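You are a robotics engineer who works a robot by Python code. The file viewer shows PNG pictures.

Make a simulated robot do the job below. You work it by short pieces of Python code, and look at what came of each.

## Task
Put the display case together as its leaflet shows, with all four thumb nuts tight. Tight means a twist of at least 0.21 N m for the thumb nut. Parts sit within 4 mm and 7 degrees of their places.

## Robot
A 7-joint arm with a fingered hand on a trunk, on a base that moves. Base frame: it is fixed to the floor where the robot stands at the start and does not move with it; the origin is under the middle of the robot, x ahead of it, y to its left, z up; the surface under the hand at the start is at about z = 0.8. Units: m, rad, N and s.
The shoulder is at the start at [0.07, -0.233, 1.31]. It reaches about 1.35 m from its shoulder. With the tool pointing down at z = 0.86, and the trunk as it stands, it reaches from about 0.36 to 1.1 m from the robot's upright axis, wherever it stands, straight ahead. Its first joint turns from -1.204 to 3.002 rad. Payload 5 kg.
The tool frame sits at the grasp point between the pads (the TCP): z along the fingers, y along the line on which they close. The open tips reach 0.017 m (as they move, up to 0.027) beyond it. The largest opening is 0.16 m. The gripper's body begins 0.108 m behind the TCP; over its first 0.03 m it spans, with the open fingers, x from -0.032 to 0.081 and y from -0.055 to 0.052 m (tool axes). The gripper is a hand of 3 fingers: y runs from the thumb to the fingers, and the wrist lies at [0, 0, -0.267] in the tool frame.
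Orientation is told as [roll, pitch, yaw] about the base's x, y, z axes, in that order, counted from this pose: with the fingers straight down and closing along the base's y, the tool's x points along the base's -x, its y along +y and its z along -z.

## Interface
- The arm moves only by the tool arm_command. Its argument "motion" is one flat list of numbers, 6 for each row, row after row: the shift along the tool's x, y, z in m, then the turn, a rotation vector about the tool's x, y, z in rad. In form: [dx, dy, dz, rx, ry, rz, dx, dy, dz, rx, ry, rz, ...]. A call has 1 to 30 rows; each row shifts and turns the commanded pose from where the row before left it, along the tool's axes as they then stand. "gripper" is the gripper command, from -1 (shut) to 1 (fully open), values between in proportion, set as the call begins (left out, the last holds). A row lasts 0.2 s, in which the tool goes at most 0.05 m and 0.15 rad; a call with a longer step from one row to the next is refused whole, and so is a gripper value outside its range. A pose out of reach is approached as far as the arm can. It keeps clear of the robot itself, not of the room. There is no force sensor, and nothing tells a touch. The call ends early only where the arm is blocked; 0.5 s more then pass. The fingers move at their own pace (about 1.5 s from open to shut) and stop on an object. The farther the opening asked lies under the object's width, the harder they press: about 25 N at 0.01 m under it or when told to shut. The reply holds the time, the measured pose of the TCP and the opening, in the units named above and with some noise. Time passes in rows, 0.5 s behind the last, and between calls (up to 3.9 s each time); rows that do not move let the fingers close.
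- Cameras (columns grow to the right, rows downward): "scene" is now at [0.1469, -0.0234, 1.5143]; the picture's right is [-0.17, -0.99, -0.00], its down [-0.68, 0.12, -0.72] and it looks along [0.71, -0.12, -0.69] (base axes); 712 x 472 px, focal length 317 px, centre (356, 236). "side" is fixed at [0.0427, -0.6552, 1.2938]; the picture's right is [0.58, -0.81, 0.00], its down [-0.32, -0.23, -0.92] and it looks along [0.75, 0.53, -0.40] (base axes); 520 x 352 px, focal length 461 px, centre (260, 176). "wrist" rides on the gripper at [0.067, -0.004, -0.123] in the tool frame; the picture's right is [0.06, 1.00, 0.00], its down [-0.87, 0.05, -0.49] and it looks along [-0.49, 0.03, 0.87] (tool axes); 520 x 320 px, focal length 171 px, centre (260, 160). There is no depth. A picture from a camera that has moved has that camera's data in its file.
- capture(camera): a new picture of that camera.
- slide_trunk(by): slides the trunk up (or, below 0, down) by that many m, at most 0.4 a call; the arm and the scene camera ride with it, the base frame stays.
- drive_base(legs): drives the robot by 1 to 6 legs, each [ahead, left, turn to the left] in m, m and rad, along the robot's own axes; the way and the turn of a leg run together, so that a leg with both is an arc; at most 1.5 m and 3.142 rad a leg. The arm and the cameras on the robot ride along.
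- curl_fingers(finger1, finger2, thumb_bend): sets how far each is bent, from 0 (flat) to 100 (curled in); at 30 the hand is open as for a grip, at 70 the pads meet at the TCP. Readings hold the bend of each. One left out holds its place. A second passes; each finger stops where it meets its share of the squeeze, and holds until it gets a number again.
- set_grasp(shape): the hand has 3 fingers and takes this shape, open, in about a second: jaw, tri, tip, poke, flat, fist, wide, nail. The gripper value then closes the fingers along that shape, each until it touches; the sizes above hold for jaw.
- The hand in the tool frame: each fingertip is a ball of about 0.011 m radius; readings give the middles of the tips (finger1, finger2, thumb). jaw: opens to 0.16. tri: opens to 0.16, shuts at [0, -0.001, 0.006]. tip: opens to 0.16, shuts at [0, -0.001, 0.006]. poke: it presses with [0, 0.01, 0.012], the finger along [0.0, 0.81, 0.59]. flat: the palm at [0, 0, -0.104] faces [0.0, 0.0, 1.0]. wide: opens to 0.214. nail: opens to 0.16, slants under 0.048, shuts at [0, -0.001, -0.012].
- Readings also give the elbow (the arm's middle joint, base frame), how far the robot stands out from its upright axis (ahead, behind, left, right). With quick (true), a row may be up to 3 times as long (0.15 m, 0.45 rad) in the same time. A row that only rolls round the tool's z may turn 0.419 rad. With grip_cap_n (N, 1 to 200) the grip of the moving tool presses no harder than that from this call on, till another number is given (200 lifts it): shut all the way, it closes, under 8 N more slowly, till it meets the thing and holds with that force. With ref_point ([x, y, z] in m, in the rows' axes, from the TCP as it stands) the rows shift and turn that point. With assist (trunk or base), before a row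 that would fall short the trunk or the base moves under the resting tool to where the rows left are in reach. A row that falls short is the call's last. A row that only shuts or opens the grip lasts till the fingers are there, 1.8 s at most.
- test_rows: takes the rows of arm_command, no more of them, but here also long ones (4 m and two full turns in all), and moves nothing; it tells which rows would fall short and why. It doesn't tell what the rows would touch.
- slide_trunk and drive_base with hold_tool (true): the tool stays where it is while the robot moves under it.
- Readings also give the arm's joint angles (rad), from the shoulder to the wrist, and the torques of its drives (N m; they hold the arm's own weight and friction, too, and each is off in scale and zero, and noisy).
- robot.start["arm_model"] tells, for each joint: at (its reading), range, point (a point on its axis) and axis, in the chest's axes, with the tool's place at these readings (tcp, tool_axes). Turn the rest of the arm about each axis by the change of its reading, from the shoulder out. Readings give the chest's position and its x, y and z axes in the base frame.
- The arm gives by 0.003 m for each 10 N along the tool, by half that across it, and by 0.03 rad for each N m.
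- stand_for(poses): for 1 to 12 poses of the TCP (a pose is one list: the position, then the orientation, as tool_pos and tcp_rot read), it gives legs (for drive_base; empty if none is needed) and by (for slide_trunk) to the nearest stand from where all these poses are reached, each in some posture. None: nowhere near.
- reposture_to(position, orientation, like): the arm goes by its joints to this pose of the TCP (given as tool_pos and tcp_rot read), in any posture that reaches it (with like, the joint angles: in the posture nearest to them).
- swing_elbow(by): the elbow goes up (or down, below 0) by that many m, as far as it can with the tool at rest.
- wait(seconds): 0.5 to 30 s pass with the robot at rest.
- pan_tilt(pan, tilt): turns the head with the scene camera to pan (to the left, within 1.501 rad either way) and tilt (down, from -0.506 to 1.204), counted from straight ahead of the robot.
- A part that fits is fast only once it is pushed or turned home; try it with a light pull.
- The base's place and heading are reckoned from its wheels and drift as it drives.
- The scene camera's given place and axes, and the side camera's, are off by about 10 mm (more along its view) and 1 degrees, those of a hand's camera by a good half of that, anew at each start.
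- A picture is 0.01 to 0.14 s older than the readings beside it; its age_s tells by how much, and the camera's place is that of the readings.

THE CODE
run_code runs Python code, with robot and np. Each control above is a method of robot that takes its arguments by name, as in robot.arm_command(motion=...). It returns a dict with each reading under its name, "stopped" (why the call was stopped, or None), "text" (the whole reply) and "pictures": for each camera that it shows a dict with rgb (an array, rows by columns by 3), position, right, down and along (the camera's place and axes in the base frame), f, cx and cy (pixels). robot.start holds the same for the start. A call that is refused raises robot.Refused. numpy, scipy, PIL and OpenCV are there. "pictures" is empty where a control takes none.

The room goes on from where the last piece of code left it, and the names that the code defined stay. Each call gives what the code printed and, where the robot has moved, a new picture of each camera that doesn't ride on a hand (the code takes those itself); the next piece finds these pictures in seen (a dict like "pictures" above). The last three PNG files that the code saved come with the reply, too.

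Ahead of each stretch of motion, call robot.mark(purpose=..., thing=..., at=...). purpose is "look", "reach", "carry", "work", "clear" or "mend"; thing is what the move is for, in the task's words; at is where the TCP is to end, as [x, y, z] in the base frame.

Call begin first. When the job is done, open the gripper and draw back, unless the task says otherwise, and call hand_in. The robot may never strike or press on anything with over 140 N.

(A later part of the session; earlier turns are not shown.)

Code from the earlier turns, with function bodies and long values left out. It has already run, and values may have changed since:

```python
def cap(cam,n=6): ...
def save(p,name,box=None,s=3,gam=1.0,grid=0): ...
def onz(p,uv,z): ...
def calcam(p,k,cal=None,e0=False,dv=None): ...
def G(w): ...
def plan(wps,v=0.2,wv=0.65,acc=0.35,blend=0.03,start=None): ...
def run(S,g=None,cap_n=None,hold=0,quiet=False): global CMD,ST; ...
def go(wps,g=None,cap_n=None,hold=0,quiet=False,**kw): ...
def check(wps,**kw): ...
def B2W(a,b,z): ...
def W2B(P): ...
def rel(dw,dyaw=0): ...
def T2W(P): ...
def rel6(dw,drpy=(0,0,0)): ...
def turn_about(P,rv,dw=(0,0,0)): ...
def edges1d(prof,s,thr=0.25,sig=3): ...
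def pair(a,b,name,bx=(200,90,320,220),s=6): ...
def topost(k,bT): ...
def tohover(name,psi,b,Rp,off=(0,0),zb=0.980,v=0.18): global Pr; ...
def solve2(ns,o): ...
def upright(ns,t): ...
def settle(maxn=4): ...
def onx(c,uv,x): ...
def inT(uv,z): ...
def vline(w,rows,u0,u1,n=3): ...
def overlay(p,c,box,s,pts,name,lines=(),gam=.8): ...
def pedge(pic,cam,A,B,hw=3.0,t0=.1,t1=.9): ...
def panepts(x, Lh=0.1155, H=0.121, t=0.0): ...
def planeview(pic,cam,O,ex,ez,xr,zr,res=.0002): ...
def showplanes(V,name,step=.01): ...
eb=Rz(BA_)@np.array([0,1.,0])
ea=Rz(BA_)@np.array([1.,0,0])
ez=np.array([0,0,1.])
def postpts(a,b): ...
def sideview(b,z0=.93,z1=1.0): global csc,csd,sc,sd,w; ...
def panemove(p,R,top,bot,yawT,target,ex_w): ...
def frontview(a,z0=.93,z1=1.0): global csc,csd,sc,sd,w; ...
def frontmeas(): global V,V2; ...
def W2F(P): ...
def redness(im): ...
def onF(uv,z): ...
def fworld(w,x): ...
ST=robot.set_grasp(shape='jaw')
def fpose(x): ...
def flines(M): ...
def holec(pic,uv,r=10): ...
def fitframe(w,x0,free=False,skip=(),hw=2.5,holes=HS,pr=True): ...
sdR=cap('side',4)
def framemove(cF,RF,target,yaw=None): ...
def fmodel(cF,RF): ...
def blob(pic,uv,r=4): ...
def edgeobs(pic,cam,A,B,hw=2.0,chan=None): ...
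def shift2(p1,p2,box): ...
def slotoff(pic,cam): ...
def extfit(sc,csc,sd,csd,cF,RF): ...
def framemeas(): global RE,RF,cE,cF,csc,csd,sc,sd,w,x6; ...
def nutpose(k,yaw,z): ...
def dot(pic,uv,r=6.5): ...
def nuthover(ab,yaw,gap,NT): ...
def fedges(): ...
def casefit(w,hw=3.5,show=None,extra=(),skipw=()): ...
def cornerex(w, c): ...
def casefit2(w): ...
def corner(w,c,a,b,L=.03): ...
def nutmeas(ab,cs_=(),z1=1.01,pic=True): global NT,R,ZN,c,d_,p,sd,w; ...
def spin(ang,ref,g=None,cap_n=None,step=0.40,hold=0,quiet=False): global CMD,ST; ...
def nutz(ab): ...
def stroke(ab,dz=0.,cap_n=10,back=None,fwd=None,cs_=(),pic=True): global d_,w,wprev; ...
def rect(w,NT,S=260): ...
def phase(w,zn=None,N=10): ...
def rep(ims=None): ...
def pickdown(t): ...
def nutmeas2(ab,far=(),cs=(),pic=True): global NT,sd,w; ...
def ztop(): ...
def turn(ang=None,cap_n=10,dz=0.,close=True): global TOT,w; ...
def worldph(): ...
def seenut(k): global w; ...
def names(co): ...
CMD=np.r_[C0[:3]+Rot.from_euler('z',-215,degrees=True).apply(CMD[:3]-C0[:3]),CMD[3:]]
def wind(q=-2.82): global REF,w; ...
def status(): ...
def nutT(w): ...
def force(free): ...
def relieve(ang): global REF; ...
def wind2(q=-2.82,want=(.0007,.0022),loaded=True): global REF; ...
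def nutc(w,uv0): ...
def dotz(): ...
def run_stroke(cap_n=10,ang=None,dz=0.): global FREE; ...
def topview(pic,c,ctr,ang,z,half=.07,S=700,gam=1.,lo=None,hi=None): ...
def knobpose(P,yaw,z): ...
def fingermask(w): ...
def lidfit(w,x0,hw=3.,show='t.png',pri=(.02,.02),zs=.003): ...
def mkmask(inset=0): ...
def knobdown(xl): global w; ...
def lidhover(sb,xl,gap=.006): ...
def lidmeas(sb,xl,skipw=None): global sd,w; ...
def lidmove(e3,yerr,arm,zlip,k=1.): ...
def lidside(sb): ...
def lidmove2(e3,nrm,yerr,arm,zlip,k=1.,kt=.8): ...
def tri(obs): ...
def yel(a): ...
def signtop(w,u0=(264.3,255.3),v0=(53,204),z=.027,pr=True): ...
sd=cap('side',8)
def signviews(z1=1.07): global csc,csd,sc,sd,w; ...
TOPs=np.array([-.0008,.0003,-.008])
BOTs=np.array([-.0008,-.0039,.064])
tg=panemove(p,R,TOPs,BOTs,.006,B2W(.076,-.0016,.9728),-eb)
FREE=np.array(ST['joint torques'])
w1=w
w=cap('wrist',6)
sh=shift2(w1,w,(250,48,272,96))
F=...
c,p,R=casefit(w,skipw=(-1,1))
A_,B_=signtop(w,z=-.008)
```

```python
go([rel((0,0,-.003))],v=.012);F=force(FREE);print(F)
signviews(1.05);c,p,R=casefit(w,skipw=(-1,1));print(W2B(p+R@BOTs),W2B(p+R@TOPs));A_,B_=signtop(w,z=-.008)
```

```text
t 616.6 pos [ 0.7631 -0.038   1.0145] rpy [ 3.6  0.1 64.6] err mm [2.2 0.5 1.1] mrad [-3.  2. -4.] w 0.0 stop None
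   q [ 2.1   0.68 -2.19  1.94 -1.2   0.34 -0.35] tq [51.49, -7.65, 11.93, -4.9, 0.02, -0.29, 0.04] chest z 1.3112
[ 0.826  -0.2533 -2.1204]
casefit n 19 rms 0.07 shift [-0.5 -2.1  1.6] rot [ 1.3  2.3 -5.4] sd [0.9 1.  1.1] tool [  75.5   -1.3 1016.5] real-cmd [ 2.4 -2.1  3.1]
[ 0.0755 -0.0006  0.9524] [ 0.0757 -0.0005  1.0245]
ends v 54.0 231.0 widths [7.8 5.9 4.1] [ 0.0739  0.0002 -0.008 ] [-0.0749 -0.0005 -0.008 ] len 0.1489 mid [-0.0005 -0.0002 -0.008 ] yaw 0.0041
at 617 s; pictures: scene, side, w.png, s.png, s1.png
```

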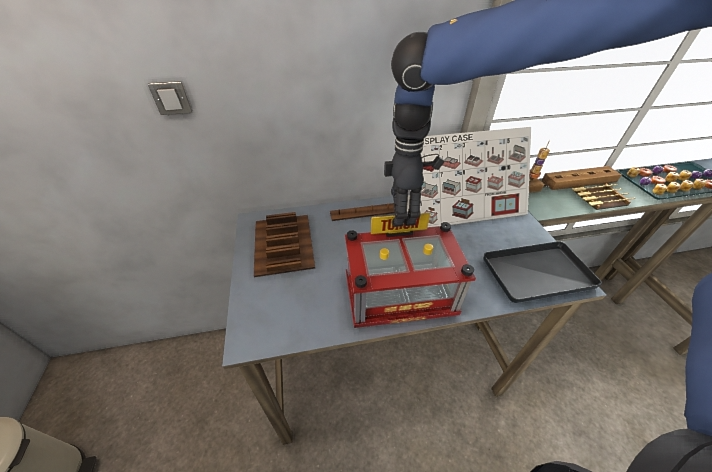

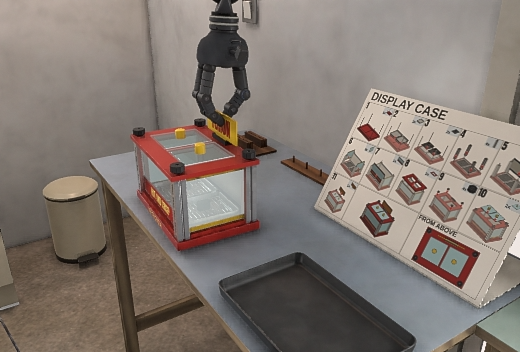

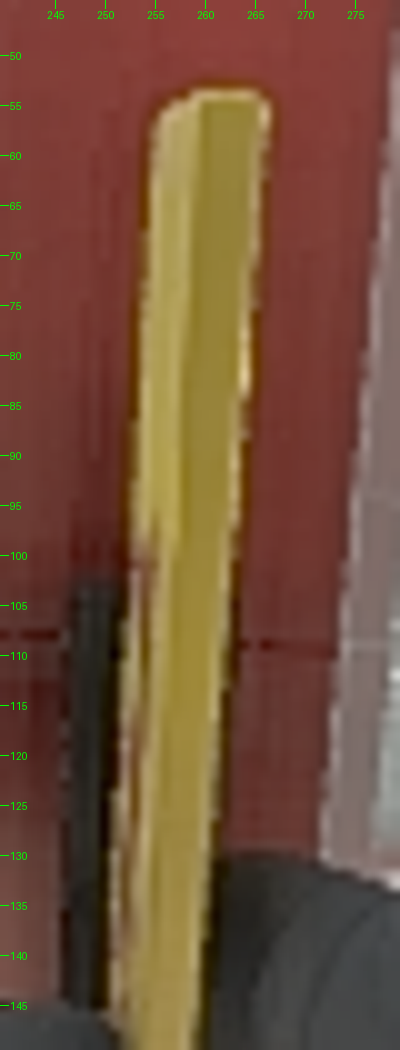

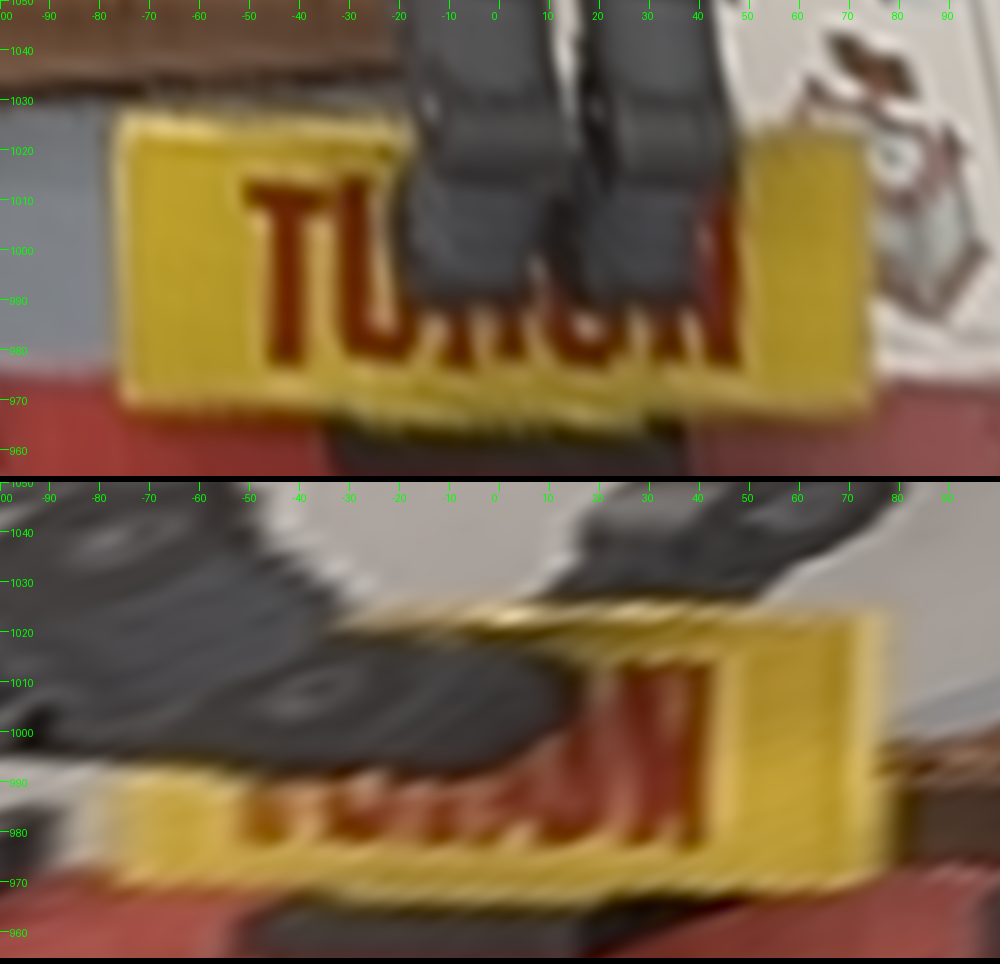

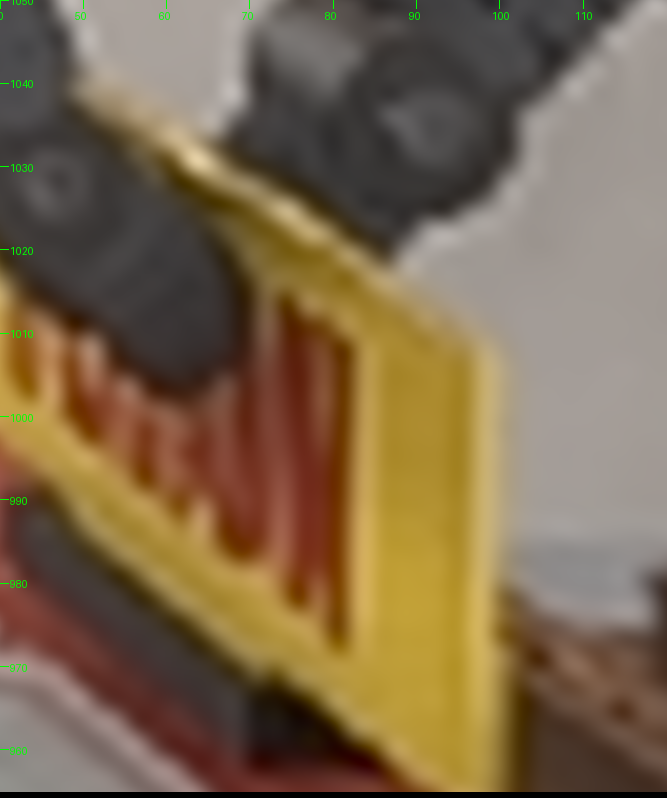

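```python
sdA=sd
go([rel((0,0,-.0018))],v=.012);F=force(FREE);print(F)
signviews(1.05);c,p,R=casefit(w,skipw=(-1,1));A_,B_=signtop(w,z=-.008)
print('sign shift px in side view',shift2(sdA,sd,(225,108,239,130)))
```

```text
t 617.0 pos [ 0.7632 -0.038   1.0143] rpy [ 3.6  0.1 64.6] err mm [2.3 0.5 2.7] mrad [-3.  2. -4.] w 0.0 stop None
   q [ 2.09  0.68 -2.19  1.93 -1.2   0.34 -0.35] tq [49.99, -8.52, 12.75, -4.74, 0.09, -0.13, -0.09] chest z 1.3112
[ 0.6222  0.4291 -2.333 ]
casefit n 19 rms 0.06 shift [-0.5 -2.   1.4] rot [ 1.   2.2 -3.8] sd [0.8 0.9 1. ] tool [  75.7   -1.1 1016.2] real-cmd [ 2.6 -2.   4.6]
ends v 54.0 232.0 widths [7.9 5.9 3.4] [ 0.0739  0.0001 -0.008 ] [-0.0764 -0.0004 -0.008 ] len 0.1504 mid [-0.0012 -0.0001 -0.008 ] yaw 0.0038
sign shift px in side view [0.0704 0.0453]
at 617 s; pictures: scene, side, w.png, s.png, s1.png
```

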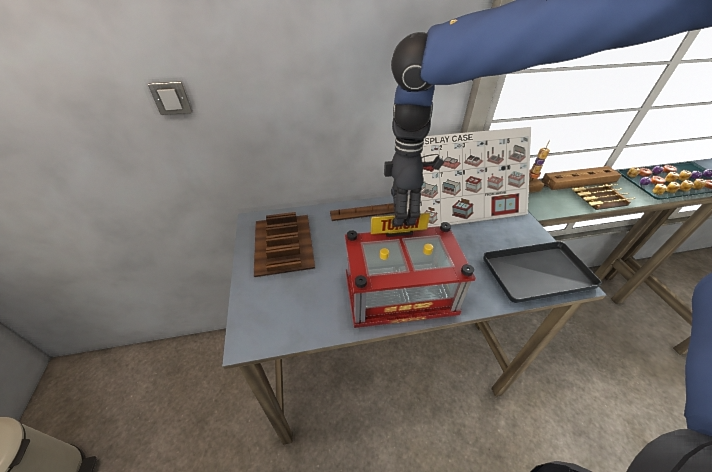

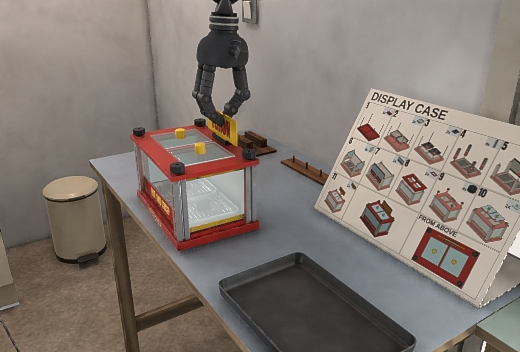

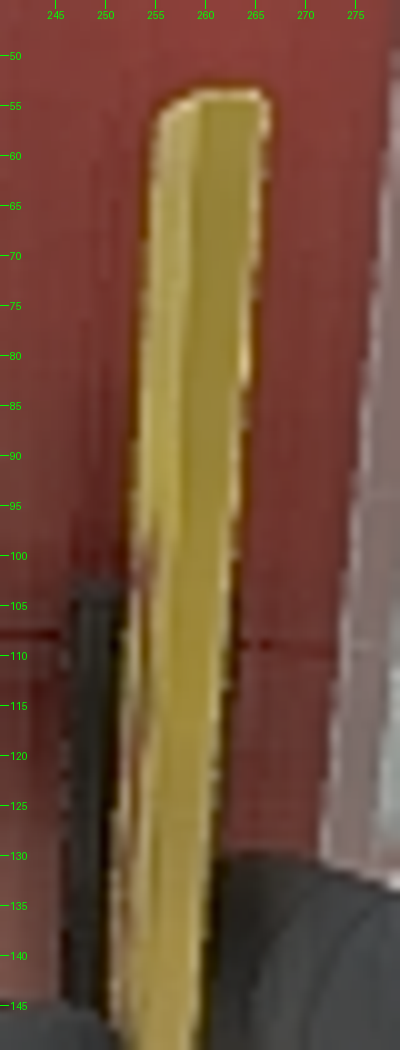

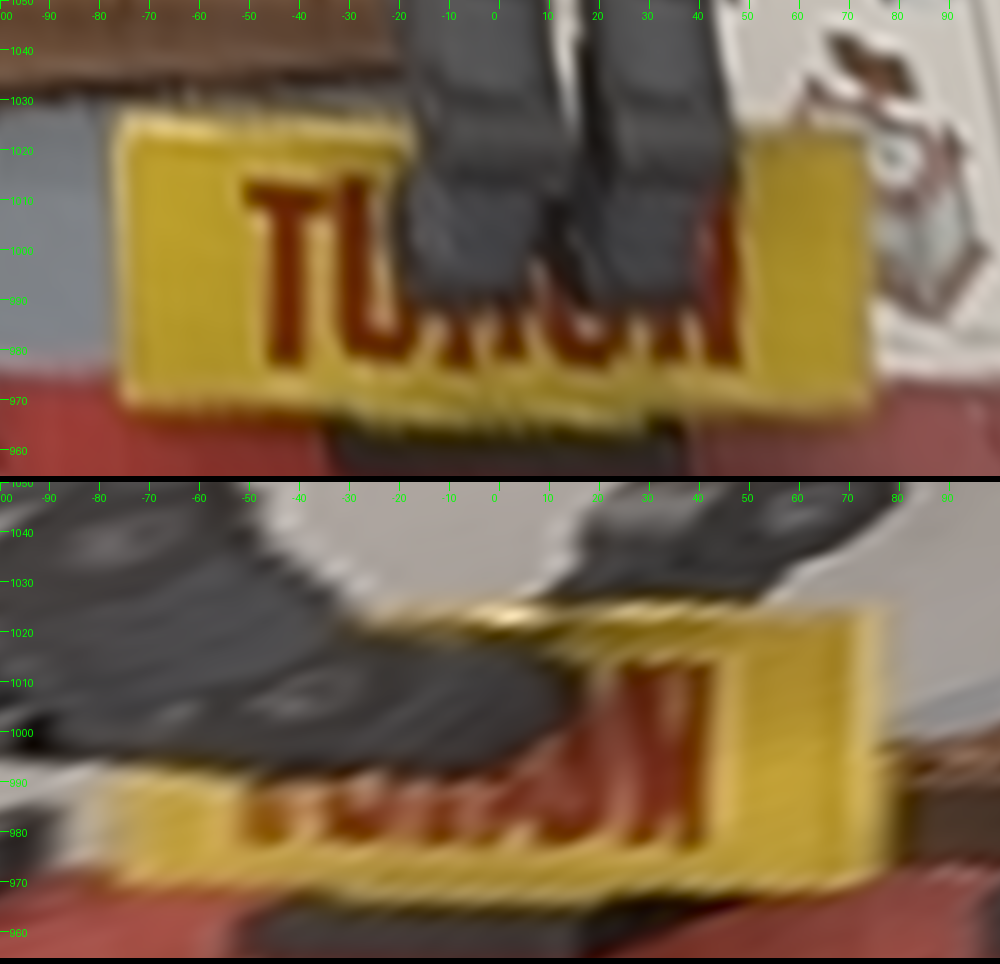

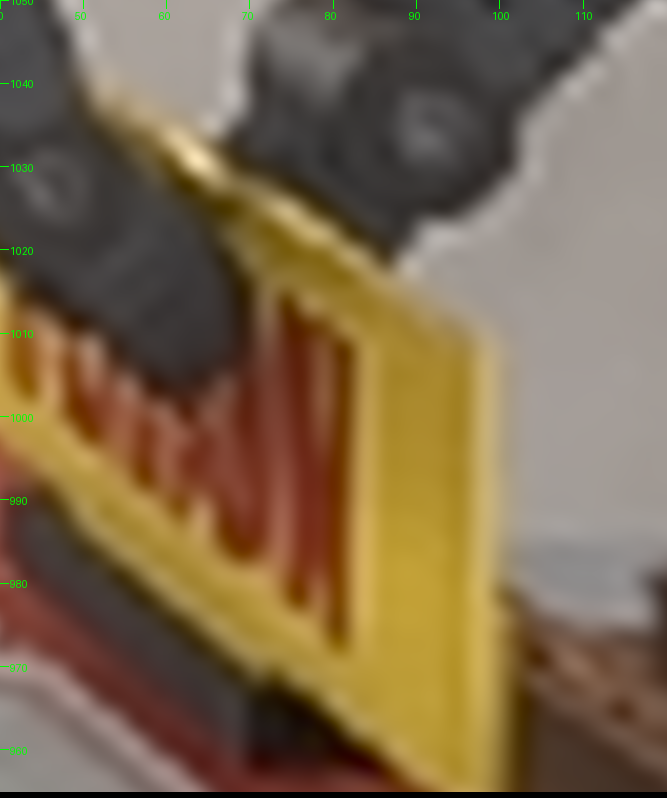

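```python
END=np.r_[T2W(np.array([.60,.03,1.16])),0,0,CMD[5]]
robot.mark(purpose='clear',thing='sign',at=[float(x) for x in END[:3]])
run(np.array([CMD,rel6((0,0,.002))]),g=G(.04),hold=3,quiet=True);print(ST['fingertips'])
wps=[np.r_[CMD[:2],1.11,0.02,0,CMD[5]],END];check(wps)
S=plan(wps,v=[.14,.22],blend=[.035,0],acc=.35);print(np.array([W2B(s[:3]) for s in S]).round(3))
assert ST['gripper_width']>.03
run(S,g=1)
w=cap('wrist',6);save(w,'w.png',None,2,.8)
sd=cap('side',10);save(sd,'sd.png',(120,85,275,260),6,.85)
sc=cap('scene',10);save(sc,'sc.png',(335,200,490,335),7,.85)
```

```text
[[0.0154, 0.0303, 0.0062], [-0.0144, 0.0289, 0.0072], [-0.0001, -0.0311, 0.0037]]
12 rows; every row is in reach
[[ 0.072 -0.     1.014]
 [ 0.072 -0.     1.021]
 [ 0.072 -0.     1.04 ]
 [ 0.072 -0.     1.066]
 [ 0.071 -0.003  1.094]
 [ 0.06  -0.027  1.116]
 [ 0.042 -0.064  1.124]
 [ 0.025 -0.101  1.132]
 [ 0.007 -0.137  1.14 ]
 [-0.01  -0.174  1.149]
 [-0.024 -0.202  1.155]
 [-0.032 -0.219  1.159]
 [-0.035 -0.225  1.16 ]]
t 621.0 pos [ 0.5683 -0.1955  1.1613] rpy [-0.2 -0.2 64.9] err mm [0.4 0.5 1.3] mrad [-3. -4.  1.] w 0.1598 stop None
   q [ 2.6   1.08 -2.4   2.1  -1.47  0.43 -0.68] tq [31.1, -26.66, 12.19, -6.19, -0.02, -0.22, 0.0] chest z 1.3085
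at 621 s; pictures: scene, side, w.png, sd.png, sc.png
```

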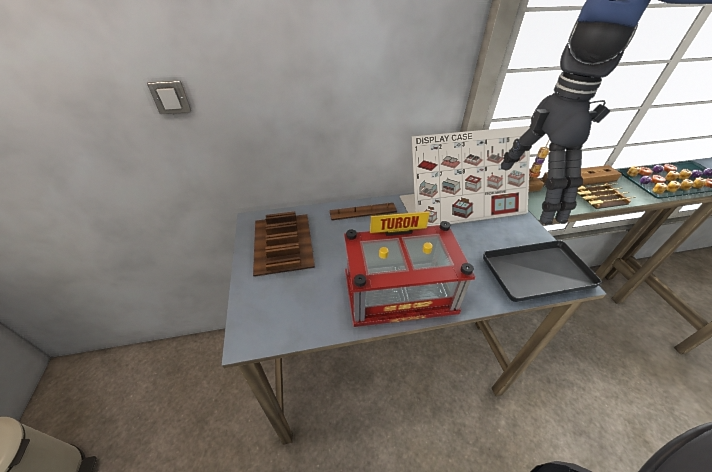

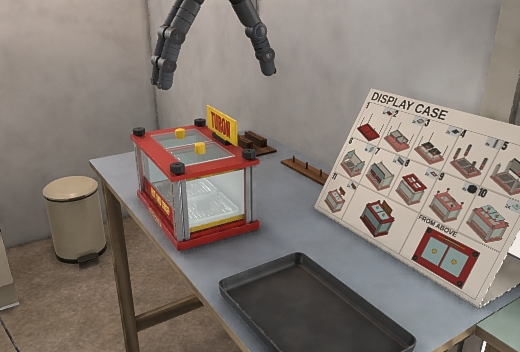

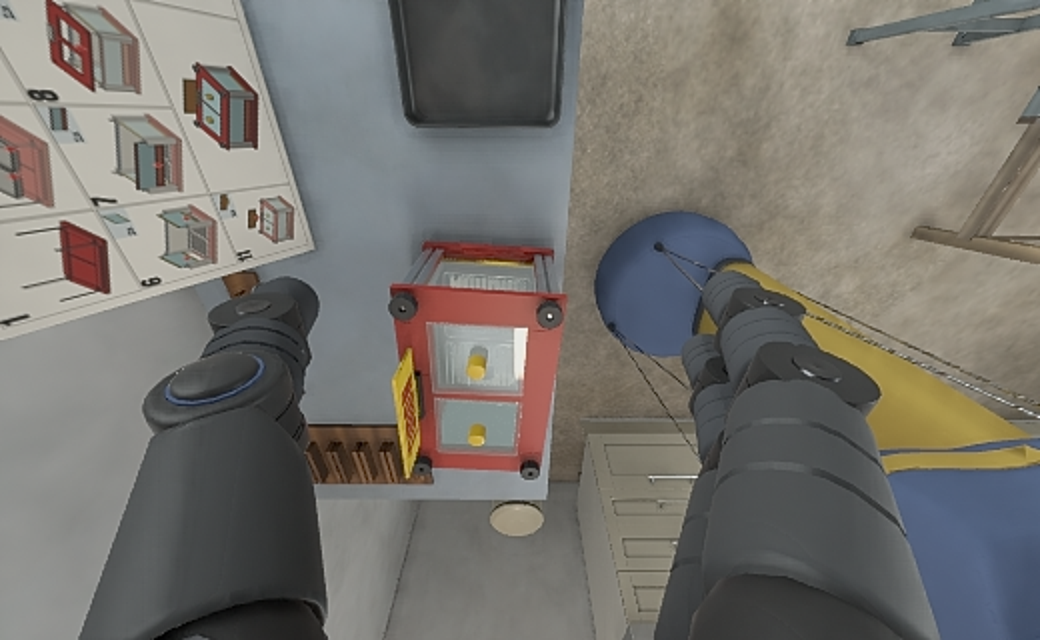

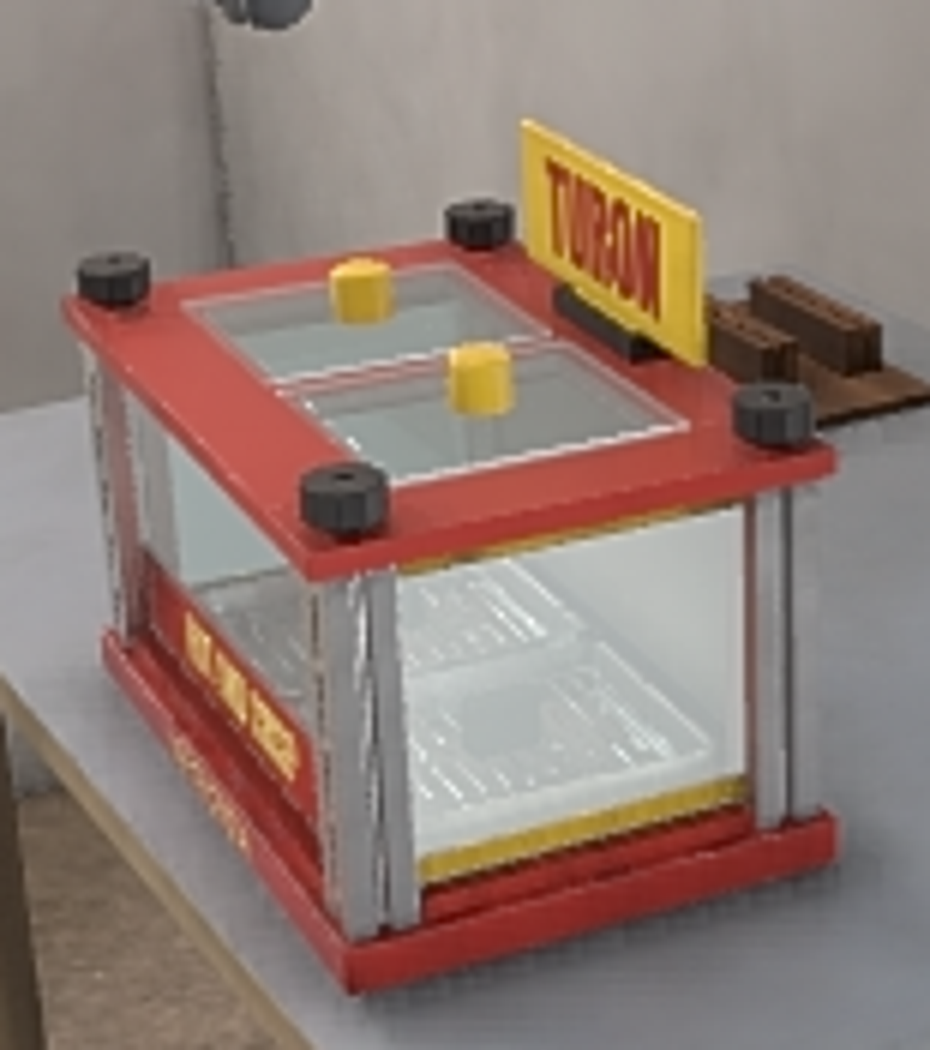

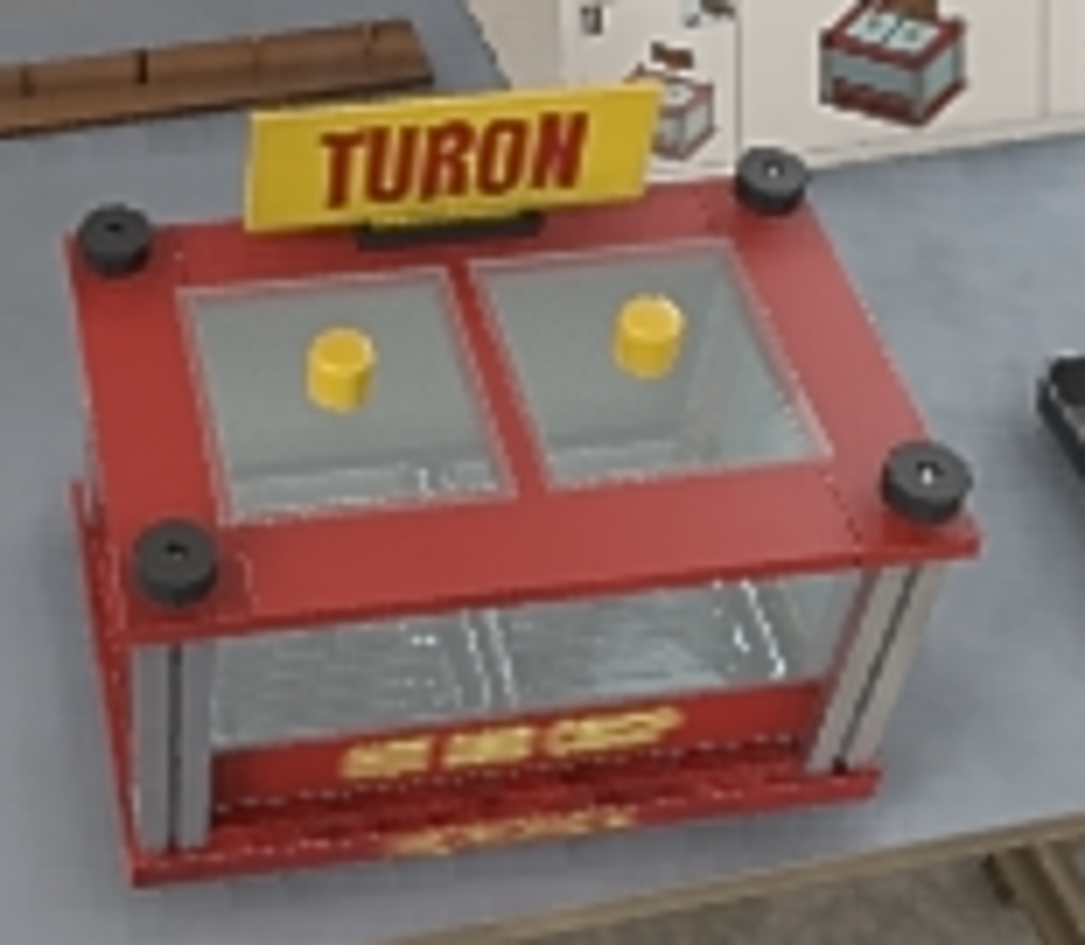

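```python
csc=calcam(sc,'sc');csd=calcam(sd,'sd')
S_=lambda u,v:(120+u/6,85+v/6);C_=lambda u,v:(335+u/7,200+v/7)
for nm,a_,b_ in(('top left',S_(526,120),C_(252,117)),('top right',S_(698,211),C_(664,86)),('bottom right',S_(703,367),C_(646,190))):
    X,er=tri([(csd,a_),(csc,b_)]);print(nm,(W2B(X)*1e3).round(1),er)
for nm,a_,b_ in(('knob L',S_(360,264),C_(342,347)),('knob R',S_(481,350),C_(652,315)),('nut FR',S_(344,474),C_(927,470)),('nut BR',S_(773,392),C_(773,171)),('nut FL',S_(113,259),C_(177,551)),('nut BL',S_(479,205),C_(115,229))):
    X,er=tri([(csd,a_),(csc,b_)]);print(nm,(W2B(X)*1e3).round(1),er)
print('case shift px',shift2(sdR,sd,(172,232,262,252)),'tray',shift2(sdR,sd,(225,255,330,300)),'leaflet',shift2(sdR,sd,(380,100,480,200)))
showplanes([planeview(sd,csd,B2W(0,-.075,0),ea,ez,(.04,.12),(.955,1.05),.00012)],'s1.png')
```

```text
top left [  76.4   75.9 1023.7] [array([-0.1,  0.1]), array([-0. , -0.1])]
top right [  73.7  -73.2 1025.4] [array([-0.4,  0.6]), array([-0. , -0.6])]
bottom right [ 74.4 -75.9 971.5] [array([ 0.1, -0.1]), array([0. , 0.1])]
knob L [ -0.6  56.7 983.4] [array([ 0., -0.]), array([0., 0.])]
knob R [  1.1 -53.3 982.8] [array([-0.1,  0.1]), array([-0. , -0.1])]
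nut FR [ -74.4 -123.9  977. ] [array([-0.1,  0.1]), array([-0. , -0.1])]
nut BR [  74.9 -124.6  976.7] [array([-0.3,  0.4]), array([-0. , -0.4])]
nut FL [-74.7 124.8 977.6] [array([-0.2,  0.2]), array([-0. , -0.2])]
nut BL [ 74.9 124.9 977.4] [array([-0.1,  0.2]), array([-0. , -0.2])]
case shift px [-0.1343  0.1075] tray [-0.0011 -0.0063] leaflet [0.0001 0.0005]
at 621 s; pictures: s1.png
```

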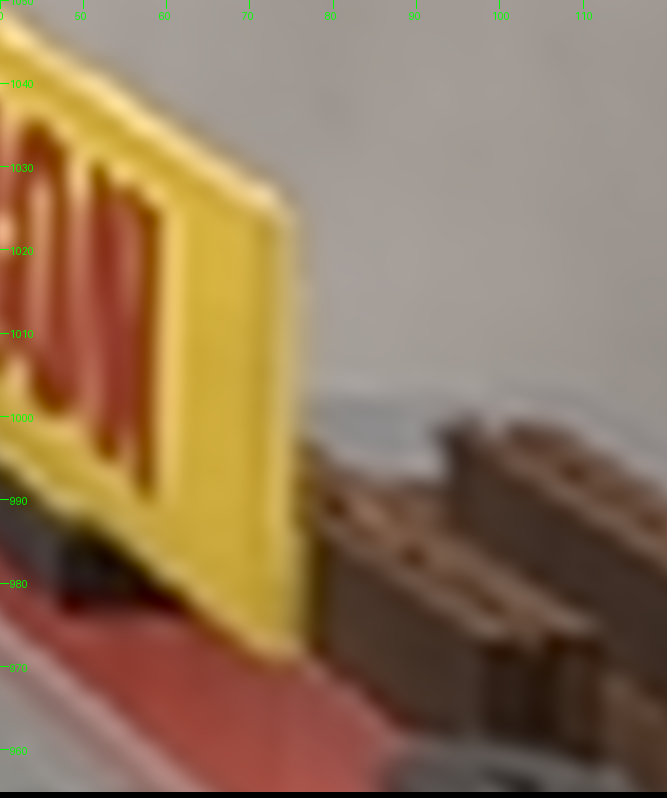

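Request:
hand_in()

```text
Handed in.
```

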